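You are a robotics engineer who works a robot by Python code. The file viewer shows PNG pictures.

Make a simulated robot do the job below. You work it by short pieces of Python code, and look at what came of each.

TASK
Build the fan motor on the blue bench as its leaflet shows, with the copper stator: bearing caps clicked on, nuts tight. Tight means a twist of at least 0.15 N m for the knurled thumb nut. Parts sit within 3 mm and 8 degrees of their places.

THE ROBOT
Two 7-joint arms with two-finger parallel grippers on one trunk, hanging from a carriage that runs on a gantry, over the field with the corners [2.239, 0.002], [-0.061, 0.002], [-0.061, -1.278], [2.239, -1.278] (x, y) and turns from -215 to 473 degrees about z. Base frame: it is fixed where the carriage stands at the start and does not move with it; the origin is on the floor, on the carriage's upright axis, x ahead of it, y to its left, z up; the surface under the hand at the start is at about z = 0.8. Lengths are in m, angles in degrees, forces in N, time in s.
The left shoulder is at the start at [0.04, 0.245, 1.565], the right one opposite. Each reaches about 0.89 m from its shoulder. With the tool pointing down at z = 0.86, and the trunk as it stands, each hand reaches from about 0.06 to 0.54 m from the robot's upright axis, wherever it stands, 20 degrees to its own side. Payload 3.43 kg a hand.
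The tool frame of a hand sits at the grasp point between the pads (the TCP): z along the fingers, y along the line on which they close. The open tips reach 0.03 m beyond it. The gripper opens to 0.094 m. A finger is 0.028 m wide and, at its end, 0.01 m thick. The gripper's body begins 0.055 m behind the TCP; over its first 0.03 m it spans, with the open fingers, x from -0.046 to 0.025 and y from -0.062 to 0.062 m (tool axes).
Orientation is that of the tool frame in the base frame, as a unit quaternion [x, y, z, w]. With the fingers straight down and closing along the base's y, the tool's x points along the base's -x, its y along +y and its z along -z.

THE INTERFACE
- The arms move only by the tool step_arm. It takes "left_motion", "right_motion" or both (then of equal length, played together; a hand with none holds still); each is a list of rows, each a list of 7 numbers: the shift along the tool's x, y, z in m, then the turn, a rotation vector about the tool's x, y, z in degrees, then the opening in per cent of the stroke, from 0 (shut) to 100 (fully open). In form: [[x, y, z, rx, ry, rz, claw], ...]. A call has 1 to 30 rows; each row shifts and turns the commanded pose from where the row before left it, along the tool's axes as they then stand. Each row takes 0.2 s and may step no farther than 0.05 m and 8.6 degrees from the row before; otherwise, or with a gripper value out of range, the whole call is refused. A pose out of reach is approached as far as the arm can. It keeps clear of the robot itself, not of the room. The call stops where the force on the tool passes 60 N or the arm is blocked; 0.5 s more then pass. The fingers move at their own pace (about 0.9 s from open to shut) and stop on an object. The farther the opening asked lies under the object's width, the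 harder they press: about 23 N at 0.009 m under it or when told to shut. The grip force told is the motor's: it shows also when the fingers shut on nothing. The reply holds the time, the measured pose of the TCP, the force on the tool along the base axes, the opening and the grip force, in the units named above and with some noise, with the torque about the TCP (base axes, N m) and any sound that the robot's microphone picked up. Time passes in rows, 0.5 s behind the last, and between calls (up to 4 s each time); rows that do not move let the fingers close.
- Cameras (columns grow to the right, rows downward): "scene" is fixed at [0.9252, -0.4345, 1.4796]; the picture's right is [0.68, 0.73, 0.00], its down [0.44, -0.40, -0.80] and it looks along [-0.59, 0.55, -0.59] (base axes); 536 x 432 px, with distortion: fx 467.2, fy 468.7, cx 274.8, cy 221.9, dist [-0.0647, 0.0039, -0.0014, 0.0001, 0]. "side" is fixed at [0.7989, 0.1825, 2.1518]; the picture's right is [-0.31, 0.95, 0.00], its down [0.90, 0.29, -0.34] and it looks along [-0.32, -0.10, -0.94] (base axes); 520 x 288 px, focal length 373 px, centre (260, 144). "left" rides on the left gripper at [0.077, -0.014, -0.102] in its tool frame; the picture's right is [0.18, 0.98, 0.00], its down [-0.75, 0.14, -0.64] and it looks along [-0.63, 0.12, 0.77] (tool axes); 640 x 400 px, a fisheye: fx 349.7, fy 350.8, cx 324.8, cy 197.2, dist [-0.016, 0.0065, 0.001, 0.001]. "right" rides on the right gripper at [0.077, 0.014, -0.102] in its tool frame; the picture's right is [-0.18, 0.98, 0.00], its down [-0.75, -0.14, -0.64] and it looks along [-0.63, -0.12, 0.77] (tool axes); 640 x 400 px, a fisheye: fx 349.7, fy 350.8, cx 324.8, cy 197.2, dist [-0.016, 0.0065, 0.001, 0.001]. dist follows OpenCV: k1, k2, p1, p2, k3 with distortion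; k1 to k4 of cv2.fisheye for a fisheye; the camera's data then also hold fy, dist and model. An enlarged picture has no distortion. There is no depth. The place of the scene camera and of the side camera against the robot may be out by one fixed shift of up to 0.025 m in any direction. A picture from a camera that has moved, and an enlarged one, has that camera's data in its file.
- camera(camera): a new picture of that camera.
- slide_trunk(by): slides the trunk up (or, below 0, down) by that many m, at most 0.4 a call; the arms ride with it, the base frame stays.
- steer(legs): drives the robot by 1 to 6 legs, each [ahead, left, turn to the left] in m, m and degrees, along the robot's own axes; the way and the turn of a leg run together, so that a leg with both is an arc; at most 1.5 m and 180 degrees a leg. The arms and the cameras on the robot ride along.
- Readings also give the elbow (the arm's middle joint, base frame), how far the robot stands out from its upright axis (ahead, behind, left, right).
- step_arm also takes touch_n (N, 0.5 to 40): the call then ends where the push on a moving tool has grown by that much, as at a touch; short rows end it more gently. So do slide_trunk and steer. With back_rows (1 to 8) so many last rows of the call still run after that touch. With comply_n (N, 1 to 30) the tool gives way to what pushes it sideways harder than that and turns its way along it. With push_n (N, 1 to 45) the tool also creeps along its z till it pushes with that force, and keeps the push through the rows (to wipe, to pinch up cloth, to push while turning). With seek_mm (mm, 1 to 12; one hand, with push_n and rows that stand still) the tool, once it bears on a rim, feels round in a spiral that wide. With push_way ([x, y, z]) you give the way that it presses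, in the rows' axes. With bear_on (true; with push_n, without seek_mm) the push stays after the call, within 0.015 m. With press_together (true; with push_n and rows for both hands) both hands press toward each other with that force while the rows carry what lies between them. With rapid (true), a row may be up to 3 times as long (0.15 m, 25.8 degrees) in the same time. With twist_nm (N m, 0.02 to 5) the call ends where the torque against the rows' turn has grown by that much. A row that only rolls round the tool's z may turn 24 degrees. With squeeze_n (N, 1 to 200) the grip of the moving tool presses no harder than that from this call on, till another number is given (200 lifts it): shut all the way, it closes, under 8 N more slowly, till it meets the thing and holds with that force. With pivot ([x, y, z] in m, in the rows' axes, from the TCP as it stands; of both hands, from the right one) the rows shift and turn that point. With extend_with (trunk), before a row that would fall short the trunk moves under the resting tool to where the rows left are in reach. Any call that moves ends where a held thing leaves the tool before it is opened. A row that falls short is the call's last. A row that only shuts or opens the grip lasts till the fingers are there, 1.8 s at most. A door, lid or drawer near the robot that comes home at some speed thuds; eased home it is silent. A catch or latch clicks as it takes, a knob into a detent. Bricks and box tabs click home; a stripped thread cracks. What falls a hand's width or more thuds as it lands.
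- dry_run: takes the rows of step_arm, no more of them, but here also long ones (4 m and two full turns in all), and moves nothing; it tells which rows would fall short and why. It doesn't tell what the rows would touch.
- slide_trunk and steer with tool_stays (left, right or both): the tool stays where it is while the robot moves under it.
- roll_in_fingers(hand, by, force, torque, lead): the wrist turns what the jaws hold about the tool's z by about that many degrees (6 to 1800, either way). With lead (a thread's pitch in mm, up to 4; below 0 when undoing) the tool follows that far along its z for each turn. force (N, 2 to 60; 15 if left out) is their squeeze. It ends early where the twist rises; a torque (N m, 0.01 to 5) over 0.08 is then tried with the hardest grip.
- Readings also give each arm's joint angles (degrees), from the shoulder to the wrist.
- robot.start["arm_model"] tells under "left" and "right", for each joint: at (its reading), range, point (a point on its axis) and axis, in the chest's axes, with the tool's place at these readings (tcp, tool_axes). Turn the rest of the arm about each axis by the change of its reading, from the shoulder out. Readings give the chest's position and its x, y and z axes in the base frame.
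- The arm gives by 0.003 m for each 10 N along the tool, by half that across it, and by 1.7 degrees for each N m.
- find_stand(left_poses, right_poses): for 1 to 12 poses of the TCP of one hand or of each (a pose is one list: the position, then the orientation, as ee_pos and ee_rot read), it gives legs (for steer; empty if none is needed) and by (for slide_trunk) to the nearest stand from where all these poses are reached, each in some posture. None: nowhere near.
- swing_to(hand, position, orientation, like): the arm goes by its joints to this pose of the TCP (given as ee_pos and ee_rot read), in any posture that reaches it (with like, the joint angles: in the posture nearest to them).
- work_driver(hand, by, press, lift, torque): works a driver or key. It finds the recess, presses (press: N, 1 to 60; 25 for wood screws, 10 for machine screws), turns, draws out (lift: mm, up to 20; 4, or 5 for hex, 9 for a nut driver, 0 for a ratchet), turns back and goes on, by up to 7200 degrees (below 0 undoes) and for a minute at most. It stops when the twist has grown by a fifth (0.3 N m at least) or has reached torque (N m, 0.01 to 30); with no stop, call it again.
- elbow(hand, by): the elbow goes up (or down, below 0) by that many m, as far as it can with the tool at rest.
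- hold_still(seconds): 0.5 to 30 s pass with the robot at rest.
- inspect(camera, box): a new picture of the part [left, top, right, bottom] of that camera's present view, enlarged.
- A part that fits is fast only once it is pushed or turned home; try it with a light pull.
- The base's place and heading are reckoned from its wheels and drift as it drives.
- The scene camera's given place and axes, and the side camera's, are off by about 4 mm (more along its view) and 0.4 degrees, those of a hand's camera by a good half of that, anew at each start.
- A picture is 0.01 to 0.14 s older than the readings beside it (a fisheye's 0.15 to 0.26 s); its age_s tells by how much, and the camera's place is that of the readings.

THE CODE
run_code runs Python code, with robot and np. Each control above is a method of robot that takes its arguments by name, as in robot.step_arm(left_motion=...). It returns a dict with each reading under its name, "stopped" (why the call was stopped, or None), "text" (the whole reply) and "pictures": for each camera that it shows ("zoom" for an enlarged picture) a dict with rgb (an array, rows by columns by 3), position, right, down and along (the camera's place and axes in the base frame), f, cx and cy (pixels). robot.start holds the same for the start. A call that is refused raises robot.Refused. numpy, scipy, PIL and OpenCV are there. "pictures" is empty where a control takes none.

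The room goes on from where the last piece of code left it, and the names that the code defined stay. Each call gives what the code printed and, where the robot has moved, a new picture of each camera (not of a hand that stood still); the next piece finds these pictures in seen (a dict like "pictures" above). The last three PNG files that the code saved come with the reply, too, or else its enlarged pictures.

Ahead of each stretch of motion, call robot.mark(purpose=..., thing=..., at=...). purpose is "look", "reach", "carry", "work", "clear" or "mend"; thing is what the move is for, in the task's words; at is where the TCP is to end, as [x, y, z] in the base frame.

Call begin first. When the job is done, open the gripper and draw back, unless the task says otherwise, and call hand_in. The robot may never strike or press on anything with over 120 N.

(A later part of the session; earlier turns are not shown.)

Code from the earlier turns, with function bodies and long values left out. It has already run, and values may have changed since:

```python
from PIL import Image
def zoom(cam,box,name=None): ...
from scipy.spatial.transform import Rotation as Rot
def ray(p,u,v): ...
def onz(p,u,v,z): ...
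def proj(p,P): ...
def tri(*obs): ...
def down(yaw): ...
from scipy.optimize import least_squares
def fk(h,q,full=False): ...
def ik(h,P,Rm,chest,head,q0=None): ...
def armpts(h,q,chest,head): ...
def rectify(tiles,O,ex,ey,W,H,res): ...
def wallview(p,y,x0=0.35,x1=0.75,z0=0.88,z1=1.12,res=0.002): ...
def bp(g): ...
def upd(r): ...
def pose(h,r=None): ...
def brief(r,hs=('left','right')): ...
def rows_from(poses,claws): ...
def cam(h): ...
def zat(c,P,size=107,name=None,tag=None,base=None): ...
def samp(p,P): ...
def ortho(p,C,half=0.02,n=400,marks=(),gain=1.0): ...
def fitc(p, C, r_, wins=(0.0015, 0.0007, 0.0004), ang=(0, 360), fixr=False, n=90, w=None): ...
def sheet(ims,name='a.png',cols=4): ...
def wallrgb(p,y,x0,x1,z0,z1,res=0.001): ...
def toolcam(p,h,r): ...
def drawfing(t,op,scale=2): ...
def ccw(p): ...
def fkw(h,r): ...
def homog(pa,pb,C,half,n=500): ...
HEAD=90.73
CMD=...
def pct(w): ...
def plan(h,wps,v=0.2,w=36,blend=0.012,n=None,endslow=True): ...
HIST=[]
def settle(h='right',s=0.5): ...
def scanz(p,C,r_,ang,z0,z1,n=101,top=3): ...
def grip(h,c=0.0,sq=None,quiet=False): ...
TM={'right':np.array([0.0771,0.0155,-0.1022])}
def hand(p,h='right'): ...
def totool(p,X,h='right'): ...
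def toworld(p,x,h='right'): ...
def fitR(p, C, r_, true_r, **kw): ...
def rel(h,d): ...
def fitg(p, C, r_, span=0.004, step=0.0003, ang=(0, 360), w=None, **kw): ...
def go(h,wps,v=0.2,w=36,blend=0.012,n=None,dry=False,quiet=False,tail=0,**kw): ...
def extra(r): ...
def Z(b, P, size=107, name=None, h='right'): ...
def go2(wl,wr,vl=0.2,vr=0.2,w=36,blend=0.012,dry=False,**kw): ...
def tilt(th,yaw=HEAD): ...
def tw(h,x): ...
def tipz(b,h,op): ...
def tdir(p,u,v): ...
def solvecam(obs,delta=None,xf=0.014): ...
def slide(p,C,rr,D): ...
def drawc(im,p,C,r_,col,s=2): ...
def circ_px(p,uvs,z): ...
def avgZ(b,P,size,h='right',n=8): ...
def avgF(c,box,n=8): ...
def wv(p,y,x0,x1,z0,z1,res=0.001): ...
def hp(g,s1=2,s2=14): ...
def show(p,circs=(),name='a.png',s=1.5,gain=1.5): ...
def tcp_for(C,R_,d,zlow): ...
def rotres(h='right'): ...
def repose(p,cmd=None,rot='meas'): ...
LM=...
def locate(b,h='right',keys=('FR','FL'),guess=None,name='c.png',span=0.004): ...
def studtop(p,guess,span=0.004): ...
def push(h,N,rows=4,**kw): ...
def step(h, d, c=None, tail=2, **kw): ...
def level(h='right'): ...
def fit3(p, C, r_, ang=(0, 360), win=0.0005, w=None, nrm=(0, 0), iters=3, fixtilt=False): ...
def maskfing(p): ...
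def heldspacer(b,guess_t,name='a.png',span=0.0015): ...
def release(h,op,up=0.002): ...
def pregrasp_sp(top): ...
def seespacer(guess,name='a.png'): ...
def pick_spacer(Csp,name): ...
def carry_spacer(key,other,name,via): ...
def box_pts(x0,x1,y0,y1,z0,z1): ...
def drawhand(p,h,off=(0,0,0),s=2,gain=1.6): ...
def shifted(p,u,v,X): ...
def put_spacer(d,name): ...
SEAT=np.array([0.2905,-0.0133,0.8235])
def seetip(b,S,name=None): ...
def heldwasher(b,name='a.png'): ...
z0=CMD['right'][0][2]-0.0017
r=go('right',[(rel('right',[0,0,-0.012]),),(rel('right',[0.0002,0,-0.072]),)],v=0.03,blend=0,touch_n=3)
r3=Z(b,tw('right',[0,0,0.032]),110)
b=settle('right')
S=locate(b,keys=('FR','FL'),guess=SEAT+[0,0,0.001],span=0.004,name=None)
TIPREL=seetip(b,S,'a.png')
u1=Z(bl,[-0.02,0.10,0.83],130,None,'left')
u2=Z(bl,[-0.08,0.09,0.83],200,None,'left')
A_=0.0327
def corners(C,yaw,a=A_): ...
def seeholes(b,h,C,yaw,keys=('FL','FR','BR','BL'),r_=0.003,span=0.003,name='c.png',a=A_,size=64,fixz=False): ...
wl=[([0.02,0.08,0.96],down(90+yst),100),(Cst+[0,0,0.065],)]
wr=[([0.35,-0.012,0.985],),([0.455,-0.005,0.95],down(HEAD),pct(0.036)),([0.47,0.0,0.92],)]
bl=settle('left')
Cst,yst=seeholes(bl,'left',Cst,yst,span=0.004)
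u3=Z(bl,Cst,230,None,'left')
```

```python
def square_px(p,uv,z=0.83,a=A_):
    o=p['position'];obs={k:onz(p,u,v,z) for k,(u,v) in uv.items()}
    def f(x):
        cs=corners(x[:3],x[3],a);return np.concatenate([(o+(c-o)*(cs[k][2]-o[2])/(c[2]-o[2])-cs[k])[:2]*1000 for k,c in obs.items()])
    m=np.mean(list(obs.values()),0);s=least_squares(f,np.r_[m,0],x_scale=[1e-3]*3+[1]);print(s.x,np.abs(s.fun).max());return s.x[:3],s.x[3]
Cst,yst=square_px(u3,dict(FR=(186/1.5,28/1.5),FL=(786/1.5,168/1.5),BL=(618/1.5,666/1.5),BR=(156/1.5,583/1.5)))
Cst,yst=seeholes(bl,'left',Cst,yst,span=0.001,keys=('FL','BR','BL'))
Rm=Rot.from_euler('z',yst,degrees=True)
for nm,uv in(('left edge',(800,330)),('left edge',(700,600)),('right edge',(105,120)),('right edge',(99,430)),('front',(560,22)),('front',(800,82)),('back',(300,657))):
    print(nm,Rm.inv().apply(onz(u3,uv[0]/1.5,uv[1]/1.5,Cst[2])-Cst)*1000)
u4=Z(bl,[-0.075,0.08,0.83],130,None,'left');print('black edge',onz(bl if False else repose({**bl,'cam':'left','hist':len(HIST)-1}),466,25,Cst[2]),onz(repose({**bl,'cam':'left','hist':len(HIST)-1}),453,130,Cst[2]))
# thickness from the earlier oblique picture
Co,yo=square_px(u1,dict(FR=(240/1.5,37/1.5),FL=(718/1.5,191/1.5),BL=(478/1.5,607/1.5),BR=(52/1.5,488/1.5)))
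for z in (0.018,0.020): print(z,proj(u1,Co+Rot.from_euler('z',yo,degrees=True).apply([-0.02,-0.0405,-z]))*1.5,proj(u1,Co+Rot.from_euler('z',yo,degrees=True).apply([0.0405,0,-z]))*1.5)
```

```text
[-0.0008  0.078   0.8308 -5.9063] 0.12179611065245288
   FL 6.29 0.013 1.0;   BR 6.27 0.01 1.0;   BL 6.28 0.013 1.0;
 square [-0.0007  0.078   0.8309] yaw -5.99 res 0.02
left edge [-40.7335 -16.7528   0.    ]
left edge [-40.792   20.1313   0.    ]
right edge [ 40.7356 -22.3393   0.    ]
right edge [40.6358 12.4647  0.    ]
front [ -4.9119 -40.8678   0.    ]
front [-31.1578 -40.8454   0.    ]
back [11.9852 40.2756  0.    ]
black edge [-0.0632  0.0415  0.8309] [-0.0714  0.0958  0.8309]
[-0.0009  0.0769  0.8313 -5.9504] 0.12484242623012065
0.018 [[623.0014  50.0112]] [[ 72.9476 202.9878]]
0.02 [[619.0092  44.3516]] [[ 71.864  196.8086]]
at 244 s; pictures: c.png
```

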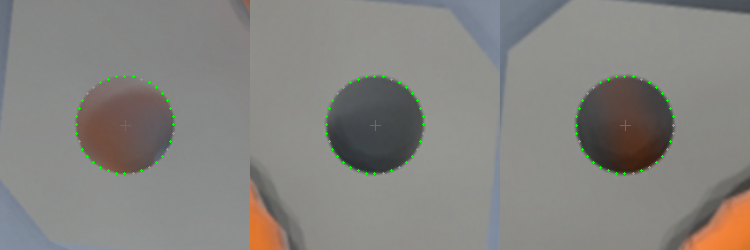

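```python
level('left')
Rst=down(90+yst)
robot.mark(purpose='reach',thing='copper stator',at=list(Cst+[0,0,0.022]))
go('left',[(Cst+[0,0.001,0.046],Rst),(Cst+[0,0,0.035],),(Cst+[0,0,0.022],)],v=0.06,blend=0.003)
bl=settle('left');print(rotres('left'))
Cst2,yst2=seeholes(bl,'left',Cst,yst,span=0.002)
p=Z(bl,Cst,230,None,'left');print('centre in tool',totool(p,Cst2,'left')*1000,'hand yaw',np.degrees(np.arctan2(*hand(p,'left')[1].apply([0,-1,0])[1::-1])))
```

```text
t=245.7 left   cmd [-0.0007  0.078   0.8529] read-cmd [-0.4  1.1  0.7] rot [-0.2  0.1  0.2] F [-0.8, 0.3, -0.5] open 0.0919 0.0
 settle#66 tcp [-0.0012  0.0794  0.8539] F [-0.46, 0.03, -0.1] cam in tool(read) [  75.6106  -14.8986 -103.993 ] (cmd) [  73.7637  -14.612  -105.2822]
(array([-0.24,  0.09,  0.16]), array([ 0.  ,  0.04, -0.08]))
   FL 6.24 0.016 0.97;   FR 6.22 0.013 0.98;   BR 6.21 0.015 1.0;   BL 6.24 0.011 1.0;
 square [-0.0002  0.0776  0.8302] yaw -5.97 res 0.1
centre in tool [ 0.2557 -0.5481 22.7395] hand yaw -5.955425742702571
at 246 s; pictures: scene, left, side, c.png
```

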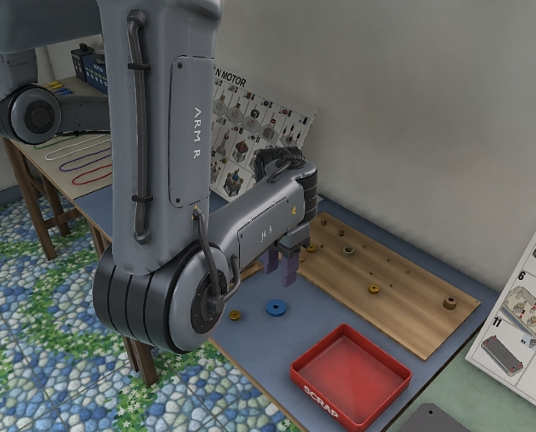

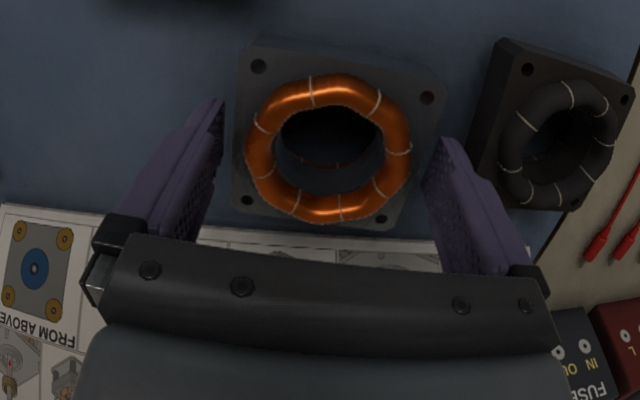

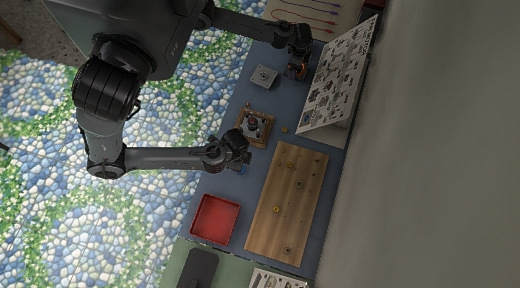

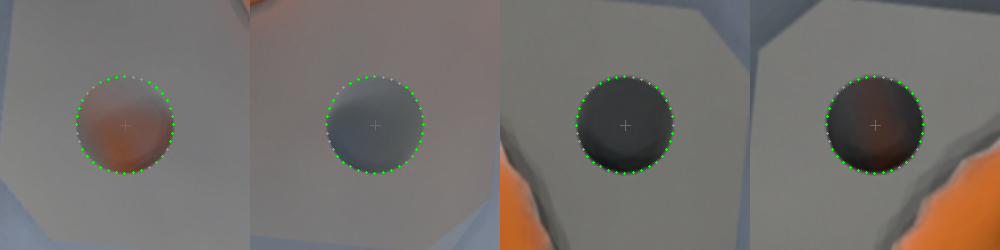

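View /workdir/runs/start0/leaflet.png

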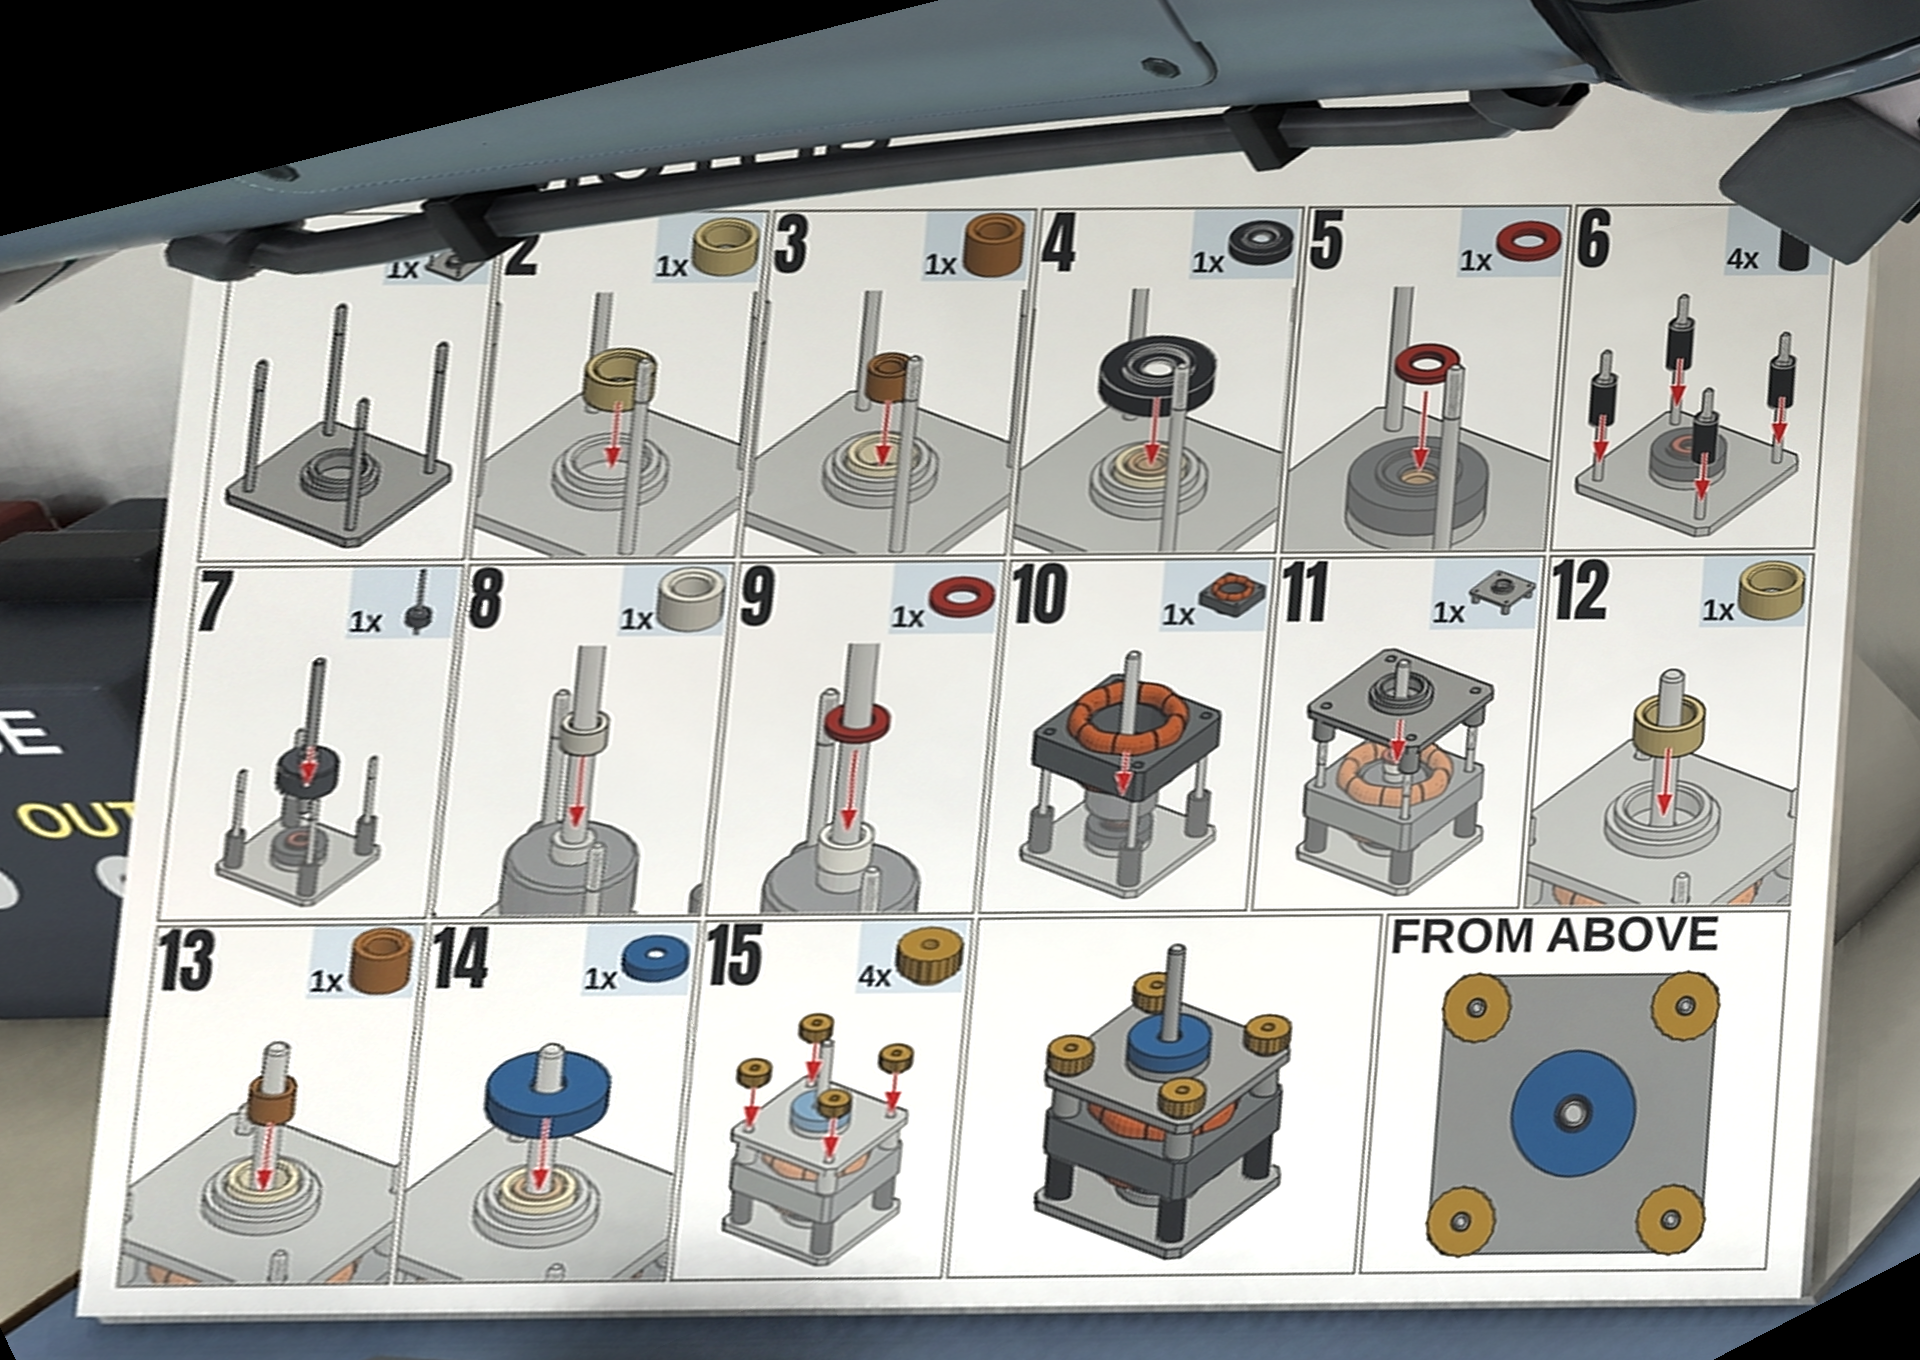

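```python
import inspect as _i
ps={c:robot.camera(camera=c)['pictures'][c] for c in ('left','right','scene')}
for c in ps: show(ps[c],name=c+'.png',s=2,gain=1.2)
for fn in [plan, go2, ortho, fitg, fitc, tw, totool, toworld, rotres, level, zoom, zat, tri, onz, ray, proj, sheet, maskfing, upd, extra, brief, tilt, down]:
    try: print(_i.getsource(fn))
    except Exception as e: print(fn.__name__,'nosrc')
print(LM, TM, SEAT, TIPREL)
```

```text
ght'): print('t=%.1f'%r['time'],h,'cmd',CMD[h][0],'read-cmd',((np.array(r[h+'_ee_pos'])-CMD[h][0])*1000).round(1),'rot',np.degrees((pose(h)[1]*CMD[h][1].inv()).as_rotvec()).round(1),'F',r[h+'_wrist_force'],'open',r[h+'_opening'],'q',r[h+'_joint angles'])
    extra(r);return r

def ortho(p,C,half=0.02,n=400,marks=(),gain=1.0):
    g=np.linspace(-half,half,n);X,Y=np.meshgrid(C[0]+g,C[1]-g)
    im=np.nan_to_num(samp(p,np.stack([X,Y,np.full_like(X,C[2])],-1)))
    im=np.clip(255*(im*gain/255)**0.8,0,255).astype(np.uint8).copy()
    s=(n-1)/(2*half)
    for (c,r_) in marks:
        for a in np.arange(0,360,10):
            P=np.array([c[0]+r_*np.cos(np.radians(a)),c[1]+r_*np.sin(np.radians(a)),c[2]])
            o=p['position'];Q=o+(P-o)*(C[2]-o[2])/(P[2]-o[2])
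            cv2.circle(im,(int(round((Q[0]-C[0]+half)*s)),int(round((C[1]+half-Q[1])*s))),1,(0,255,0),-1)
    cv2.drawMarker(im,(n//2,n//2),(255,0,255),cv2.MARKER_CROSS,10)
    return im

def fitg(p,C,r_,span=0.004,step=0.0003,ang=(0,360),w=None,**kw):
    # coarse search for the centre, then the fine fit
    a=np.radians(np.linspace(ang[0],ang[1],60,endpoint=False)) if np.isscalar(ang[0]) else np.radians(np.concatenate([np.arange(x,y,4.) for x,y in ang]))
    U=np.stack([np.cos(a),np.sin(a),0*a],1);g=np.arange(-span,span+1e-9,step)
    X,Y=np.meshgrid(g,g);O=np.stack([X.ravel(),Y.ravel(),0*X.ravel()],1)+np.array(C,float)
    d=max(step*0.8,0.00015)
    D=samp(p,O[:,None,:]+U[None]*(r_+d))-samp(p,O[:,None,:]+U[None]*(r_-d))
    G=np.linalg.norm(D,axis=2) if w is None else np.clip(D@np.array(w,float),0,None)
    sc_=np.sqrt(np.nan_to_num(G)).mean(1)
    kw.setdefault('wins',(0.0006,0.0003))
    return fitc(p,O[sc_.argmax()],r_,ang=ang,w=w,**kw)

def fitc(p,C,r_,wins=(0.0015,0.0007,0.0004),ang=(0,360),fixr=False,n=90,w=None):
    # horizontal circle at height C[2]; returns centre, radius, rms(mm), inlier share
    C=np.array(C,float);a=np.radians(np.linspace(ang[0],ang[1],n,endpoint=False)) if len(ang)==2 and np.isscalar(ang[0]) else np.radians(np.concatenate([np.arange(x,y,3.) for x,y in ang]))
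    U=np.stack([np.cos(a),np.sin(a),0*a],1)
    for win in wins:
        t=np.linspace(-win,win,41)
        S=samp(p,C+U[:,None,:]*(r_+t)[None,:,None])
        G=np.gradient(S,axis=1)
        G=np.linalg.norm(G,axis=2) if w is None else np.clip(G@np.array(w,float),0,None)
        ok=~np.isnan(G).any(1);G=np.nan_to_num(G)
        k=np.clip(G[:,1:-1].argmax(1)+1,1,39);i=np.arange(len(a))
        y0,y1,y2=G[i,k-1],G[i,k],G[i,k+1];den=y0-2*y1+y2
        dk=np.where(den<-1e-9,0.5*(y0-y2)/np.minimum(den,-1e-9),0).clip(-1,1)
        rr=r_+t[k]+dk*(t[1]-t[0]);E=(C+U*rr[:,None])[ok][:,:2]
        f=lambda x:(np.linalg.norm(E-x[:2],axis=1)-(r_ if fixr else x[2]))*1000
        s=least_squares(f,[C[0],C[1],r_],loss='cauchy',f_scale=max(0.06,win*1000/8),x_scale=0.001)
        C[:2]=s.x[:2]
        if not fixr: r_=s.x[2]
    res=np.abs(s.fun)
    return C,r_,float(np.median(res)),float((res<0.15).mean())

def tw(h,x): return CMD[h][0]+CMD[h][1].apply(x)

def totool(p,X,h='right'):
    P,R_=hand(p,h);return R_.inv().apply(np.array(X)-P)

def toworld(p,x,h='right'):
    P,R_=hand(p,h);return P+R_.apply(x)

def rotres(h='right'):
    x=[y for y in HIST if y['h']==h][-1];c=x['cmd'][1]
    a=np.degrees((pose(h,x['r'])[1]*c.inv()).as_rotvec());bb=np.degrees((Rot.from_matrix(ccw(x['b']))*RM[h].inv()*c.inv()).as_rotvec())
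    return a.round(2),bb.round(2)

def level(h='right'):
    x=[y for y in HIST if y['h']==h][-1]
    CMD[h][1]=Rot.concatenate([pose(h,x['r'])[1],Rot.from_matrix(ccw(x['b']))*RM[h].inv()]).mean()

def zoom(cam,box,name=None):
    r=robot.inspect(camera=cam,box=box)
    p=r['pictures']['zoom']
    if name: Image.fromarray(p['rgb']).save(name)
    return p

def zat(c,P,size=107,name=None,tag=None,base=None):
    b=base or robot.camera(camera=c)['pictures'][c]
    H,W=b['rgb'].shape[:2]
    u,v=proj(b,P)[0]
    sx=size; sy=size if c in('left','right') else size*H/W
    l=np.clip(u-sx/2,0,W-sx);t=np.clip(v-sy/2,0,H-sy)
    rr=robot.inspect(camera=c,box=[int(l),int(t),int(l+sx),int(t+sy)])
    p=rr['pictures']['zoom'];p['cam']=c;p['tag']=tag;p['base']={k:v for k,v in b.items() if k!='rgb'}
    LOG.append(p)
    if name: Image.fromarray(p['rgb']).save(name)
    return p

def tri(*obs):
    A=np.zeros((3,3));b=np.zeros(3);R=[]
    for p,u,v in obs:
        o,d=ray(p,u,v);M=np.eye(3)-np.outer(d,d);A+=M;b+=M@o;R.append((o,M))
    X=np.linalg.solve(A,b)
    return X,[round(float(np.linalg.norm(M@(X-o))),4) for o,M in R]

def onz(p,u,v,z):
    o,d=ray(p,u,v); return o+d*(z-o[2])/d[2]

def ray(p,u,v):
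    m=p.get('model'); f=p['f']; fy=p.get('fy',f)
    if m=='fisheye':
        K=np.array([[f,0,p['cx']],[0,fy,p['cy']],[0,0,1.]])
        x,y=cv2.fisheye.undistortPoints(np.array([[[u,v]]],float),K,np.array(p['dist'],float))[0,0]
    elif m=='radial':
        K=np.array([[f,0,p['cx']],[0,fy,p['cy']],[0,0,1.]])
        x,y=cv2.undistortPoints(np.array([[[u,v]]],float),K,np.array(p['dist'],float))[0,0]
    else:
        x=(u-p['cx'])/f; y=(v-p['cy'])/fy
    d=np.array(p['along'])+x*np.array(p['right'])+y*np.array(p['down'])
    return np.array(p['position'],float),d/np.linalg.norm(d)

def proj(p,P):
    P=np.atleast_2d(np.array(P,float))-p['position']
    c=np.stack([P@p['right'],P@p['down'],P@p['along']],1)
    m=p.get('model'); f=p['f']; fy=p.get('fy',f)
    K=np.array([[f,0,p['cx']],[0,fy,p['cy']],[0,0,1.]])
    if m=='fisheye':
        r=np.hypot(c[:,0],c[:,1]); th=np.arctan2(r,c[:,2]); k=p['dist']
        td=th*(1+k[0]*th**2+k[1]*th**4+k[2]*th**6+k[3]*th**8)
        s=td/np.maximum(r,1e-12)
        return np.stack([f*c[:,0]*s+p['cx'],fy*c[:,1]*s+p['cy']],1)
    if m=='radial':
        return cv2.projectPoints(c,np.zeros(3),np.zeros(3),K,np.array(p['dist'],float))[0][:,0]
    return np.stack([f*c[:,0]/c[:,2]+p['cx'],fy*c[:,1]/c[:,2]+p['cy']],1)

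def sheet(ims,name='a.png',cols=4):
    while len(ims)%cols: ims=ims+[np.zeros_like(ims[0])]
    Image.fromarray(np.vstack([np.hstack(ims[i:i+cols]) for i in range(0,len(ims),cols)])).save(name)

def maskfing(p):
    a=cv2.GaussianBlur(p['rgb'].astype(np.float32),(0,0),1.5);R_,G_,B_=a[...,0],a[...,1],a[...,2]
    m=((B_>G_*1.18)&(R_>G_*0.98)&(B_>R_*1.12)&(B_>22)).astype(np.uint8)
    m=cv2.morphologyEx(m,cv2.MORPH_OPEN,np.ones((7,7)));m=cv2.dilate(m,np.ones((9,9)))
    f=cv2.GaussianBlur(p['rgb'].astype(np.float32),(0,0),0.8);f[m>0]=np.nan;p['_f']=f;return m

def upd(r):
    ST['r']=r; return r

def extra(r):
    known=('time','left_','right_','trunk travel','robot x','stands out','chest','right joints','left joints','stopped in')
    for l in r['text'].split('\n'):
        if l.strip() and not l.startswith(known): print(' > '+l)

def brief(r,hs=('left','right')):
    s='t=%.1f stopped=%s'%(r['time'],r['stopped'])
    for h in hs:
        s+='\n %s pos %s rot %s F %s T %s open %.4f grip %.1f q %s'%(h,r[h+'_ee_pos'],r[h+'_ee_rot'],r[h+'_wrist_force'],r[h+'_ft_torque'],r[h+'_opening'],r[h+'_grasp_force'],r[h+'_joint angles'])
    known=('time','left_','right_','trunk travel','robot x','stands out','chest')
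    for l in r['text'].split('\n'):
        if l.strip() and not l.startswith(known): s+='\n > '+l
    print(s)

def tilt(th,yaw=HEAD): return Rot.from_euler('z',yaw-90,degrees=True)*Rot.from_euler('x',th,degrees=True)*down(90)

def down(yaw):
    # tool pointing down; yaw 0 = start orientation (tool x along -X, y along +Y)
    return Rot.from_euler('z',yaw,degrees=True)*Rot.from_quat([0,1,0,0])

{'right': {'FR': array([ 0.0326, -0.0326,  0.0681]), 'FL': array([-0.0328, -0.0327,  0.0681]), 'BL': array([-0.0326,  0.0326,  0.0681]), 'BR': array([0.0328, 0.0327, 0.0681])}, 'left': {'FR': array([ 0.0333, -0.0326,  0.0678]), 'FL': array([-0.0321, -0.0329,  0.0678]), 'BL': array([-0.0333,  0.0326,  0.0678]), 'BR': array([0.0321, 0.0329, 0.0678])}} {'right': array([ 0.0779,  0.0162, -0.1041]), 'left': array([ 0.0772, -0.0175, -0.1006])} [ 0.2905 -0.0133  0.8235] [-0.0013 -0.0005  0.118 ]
at 246 s; pictures: left.png, right.png, scene.png
```

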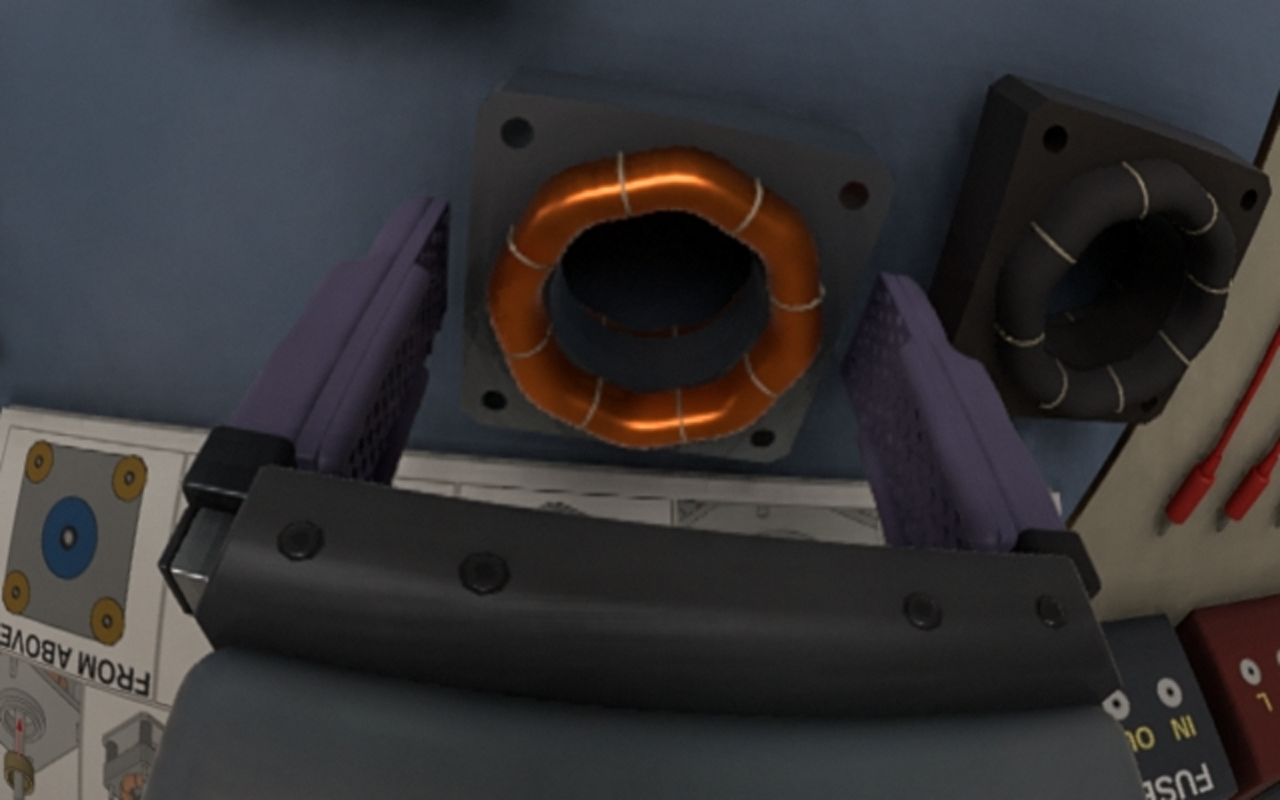

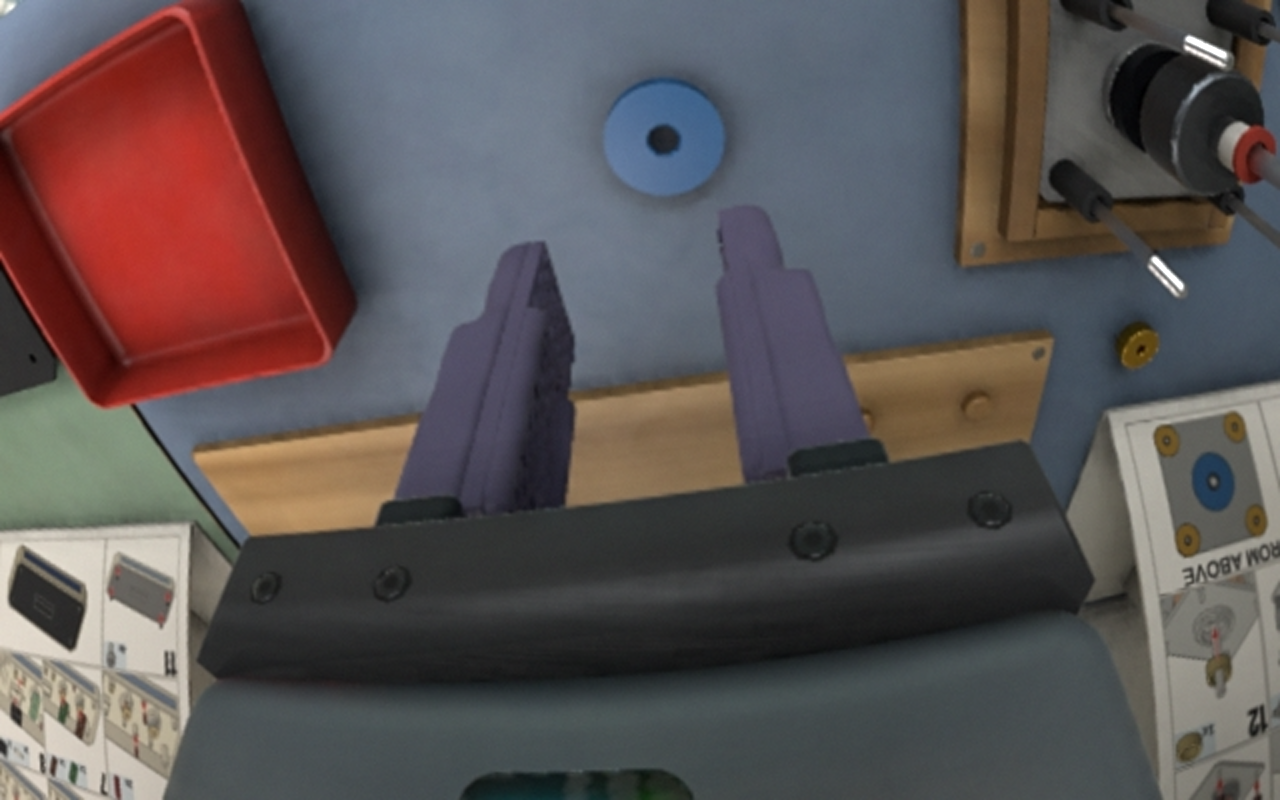

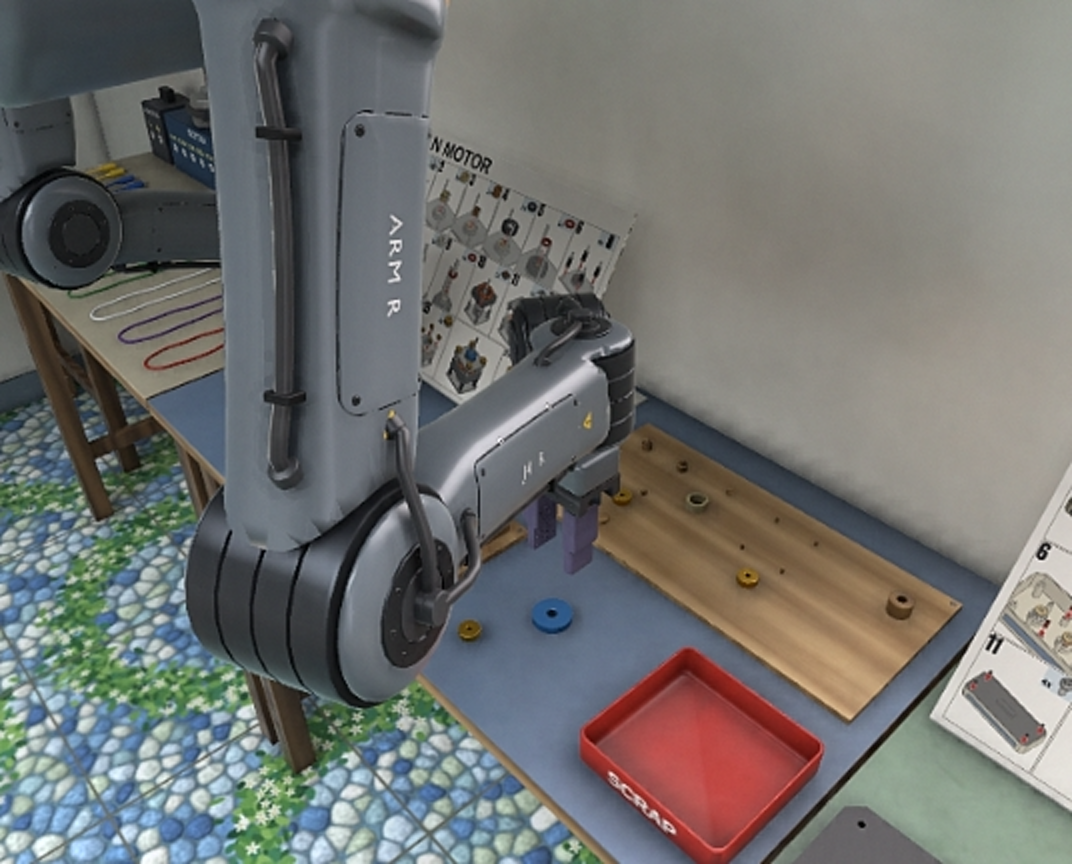

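```python
robot.mark(purpose='reach',thing='copper stator',at=[float(x) for x in CMD['left'][0]])
r=grip('left',0,200)
Rj=down(90.1)
wp=[(np.array([-0.0007,0.076,0.90]),Rst,0),(np.array([0.17,0.02,1.003]),Rj,0),(np.array([0.289,-0.0135,1.003]),Rj,0)]
go('left',wp,v=0.2,dry=True)
b=robot.camera(camera='left')['pictures']['left'];show(b,name='a.png',s=2)
```

```text
t=247.2 stopped=None
 left pos [-0.0013, 0.0796, 0.8539] rot [-0.67, 0.742, 0.0, -0.001] F [0.7, 0.3, -0.2] T [0.0, 0.16, -0.06] open 0.0820 grip 23.4 q [-12.1, -5.3, 14.0, 89.0, 9.4, -75.9, -30.6]
 > left joints allow a turn about the tool's z of: [270.0, -50.0]
12 every row is in reach
at 247 s; pictures: scene, left, side, a.png
```

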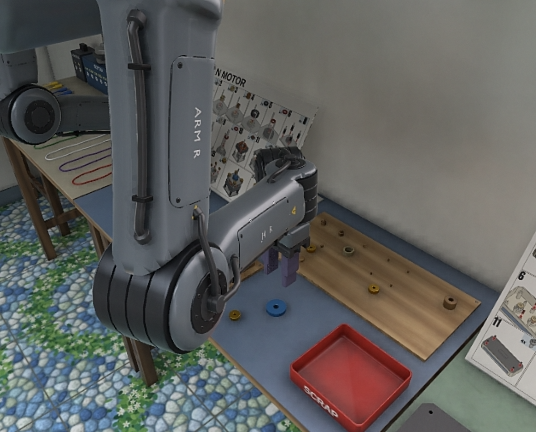

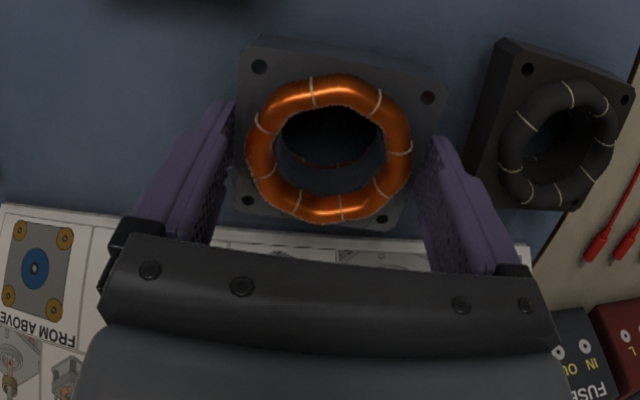

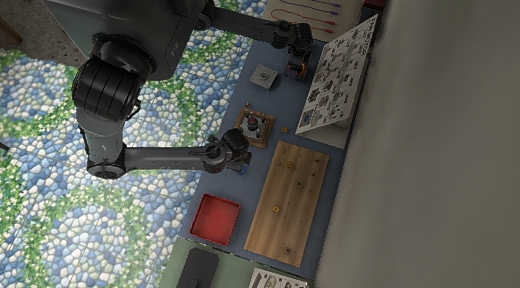

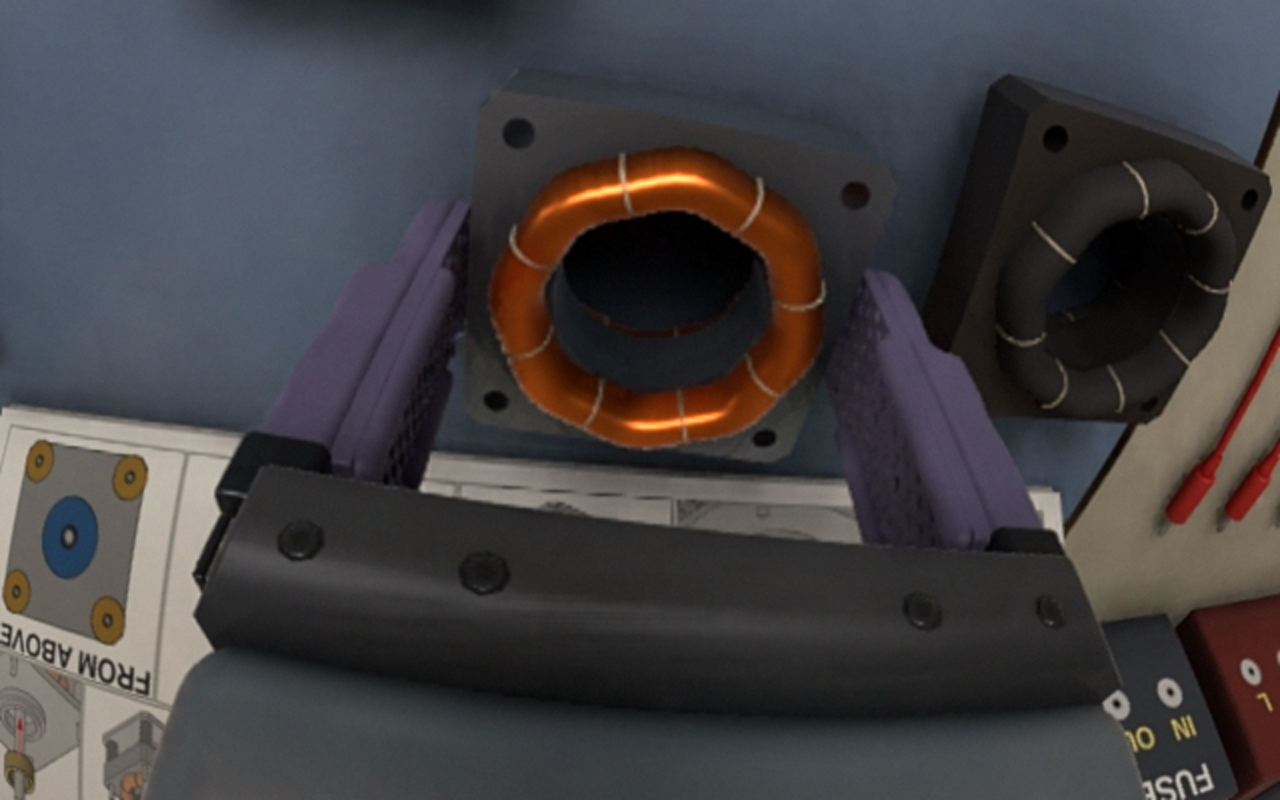

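```python
robot.mark(purpose='carry',thing='copper stator',at=[0.289,-0.0135,0.89])
go('left',[(np.array([-0.0007,0.076,0.885]),Rst,0)],v=0.1)
b=settle('left');show(b,name='a.png',s=2)
g=tw('left',[0.00026,-0.0001,0.0227])
Ch,yh=seeholes(b,'left',g,-6.0)
print('in tool',CMD['left'][1].inv().apply(Ch-CMD['left'][0])*1000,rotres('left'))
```

```text
t=248.5 left   cmd [-0.0007  0.076   0.885 ] read-cmd [1.9 0.3 0.3] rot [-0.4  0.1  0.2] F [1.0, -0.6, -6.6] open 0.082 23.0
 settle#67 tcp [0.0011 0.0764 0.8852] F [0.11, -0.06, -7.39] cam in tool(read) [  75.7079  -14.9094 -103.4926] (cmd) [  74.6342  -16.9866 -104.    ]
   FL 6.28 0.011 1.0;   FR 6.26 0.01 1.0;   BR 6.24 0.011 1.0;   BL 6.26 0.015 1.0;
 square [-0.0005  0.0757  0.8622] yaw -5.82 res 0.08
in tool [ 0.2665 -0.1847 22.8272] (array([-0.24,  0.09,  0.16]), array([-0.03, -0.09, -0.08]))
at 249 s; pictures: scene, left, side, a.png, c.png
```

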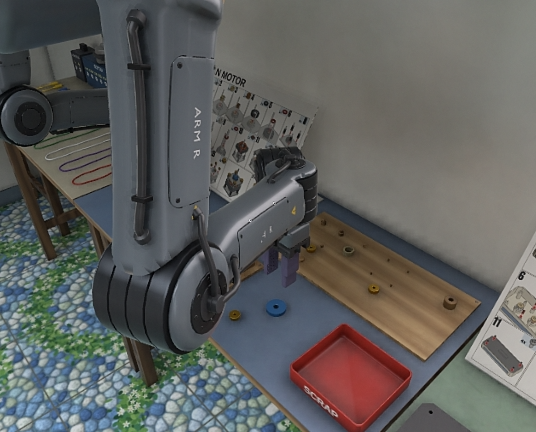

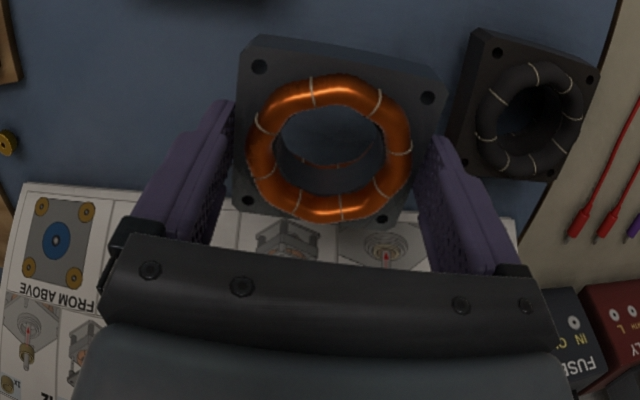

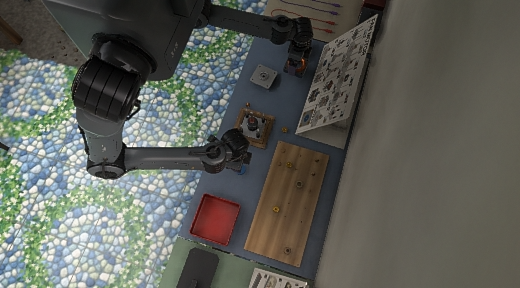

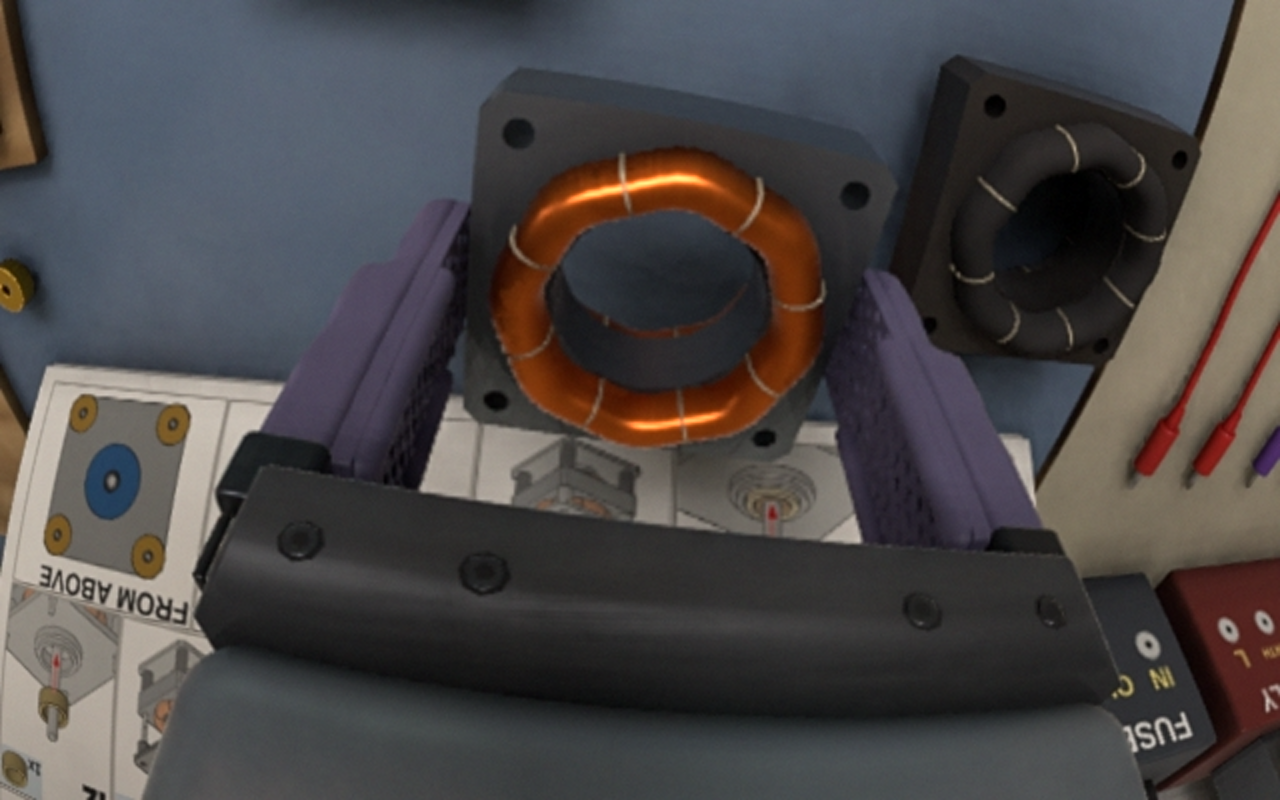

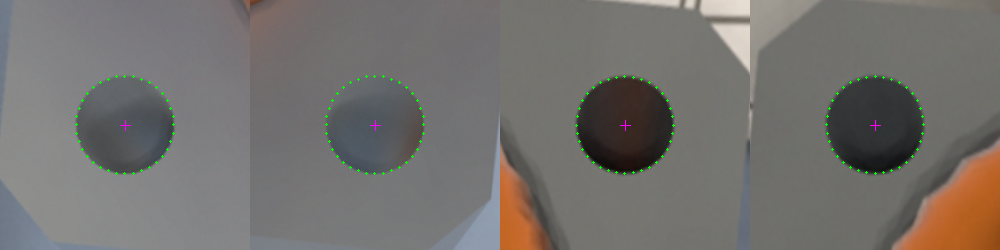

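```python
STT=CMD['left'][1].inv().apply(Ch-CMD['left'][0]);dyaw=yh-(84.0-90)
Rj=down(90.0+0.4-dyaw)
wp=[(np.array([0.17,0.022,1.003]),Rj,0),(np.array([0.289,-0.0135,1.003]),Rj,0)]
go('left',wp,v=0.16,blend=0.03)
b=settle('left');show(b,name='a.png',s=2)
print(rotres('left'))
```

```text
t=251.9 left   cmd [ 0.289  -0.0135  1.003 ] read-cmd [ 1.6  0.2 -0.1] rot [-0.1  0.1  0. ] F [-0.5, 0.1, -7.2] open 0.082 23.0
 settle#68 tcp [ 0.2905 -0.0132  1.003 ] F [-0.38, 0.18, -7.44] cam in tool(read) [  76.2056  -13.9318 -102.9125] (cmd) [  75.7593  -15.6152 -103.    ]
(array([-0.08,  0.08,  0.03]), array([ 0.12,  0.  , -0.11]))
at 252 s; pictures: scene, left, side, a.png
```

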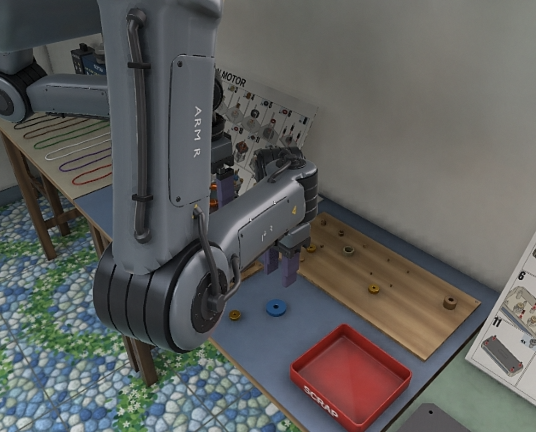

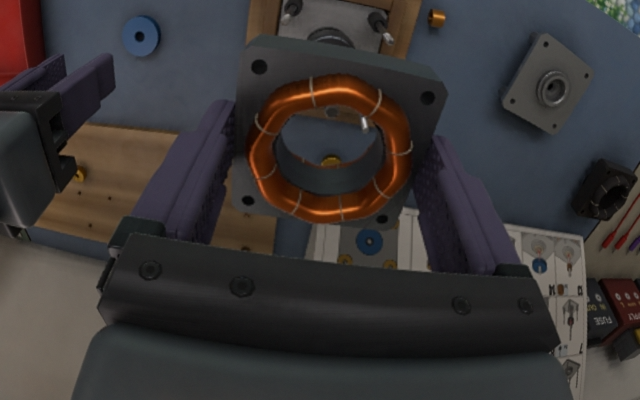

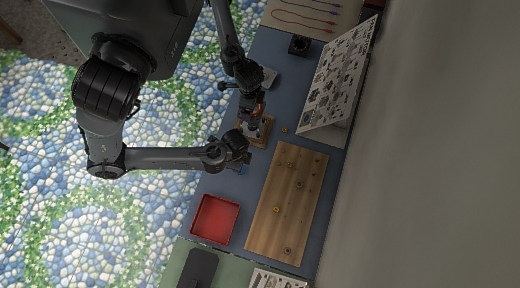

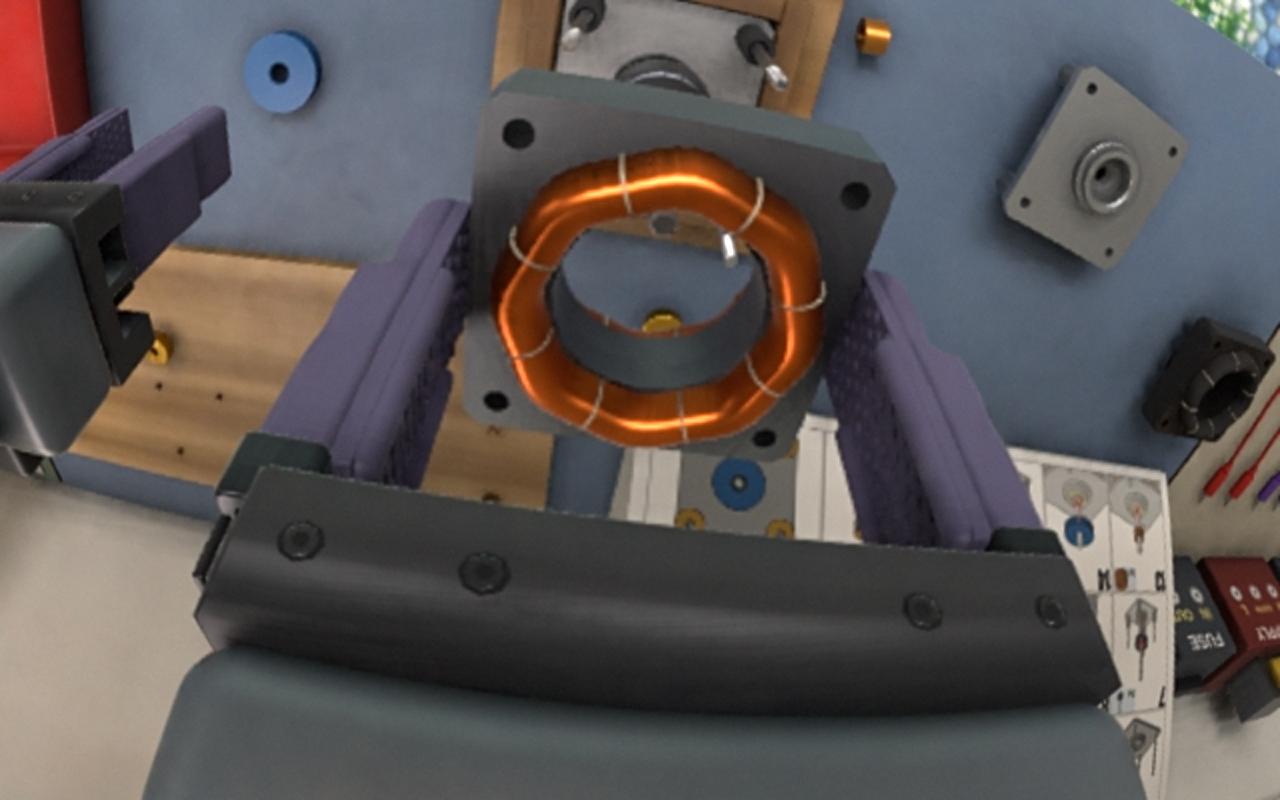

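```python
Ch,yh=seeholes(b,'left',tw('left',STT),0.4,name=None)
print('in tool',CMD['left'][1].inv().apply(Ch-CMD['left'][0])*1000)
obs={};ims=[]
for k in ('FL','FR','BL'):
    g=SEAT+LM['left'][k];p=Z(b,g,64,None,'left');C,rr,e,sh=studtop(p,g,0.004);obs[k]=(p,C);ims.append(ortho(p,C,0.006,300,[(C,rr)],gain=1.2));print(k,C,round(rr*2000,2),e,sh)
sheet(ims,'c.png',cols=3)
pb=Z(b,[0.04,-0.025,0.82],130,'a.png','left');pbu=Z(b,[0.2,-0.058,0.808],64,'b.png','left')
```

```text
FL 6.29 0.015 0.98;   FR 6.27 0.011 1.0;   BR 6.26 0.013 1.0;   BL 6.28 0.012 1.0;
 square [ 0.2892 -0.0137  0.9803] yaw 0.31 res 0.09
in tool [ 0.1936 -0.1605 22.728 ]
FL [ 0.2558 -0.046   0.8913] 2.94 0.015927069522129262 1.0
FR [ 0.3212 -0.0457  0.8913] 2.94 0.022853178385666136 0.9791666666666666
BL [0.2554 0.0196 0.8913] 3.24 0.04841175270302235 0.75
at 252 s; pictures: c.png, a.png, b.png
```

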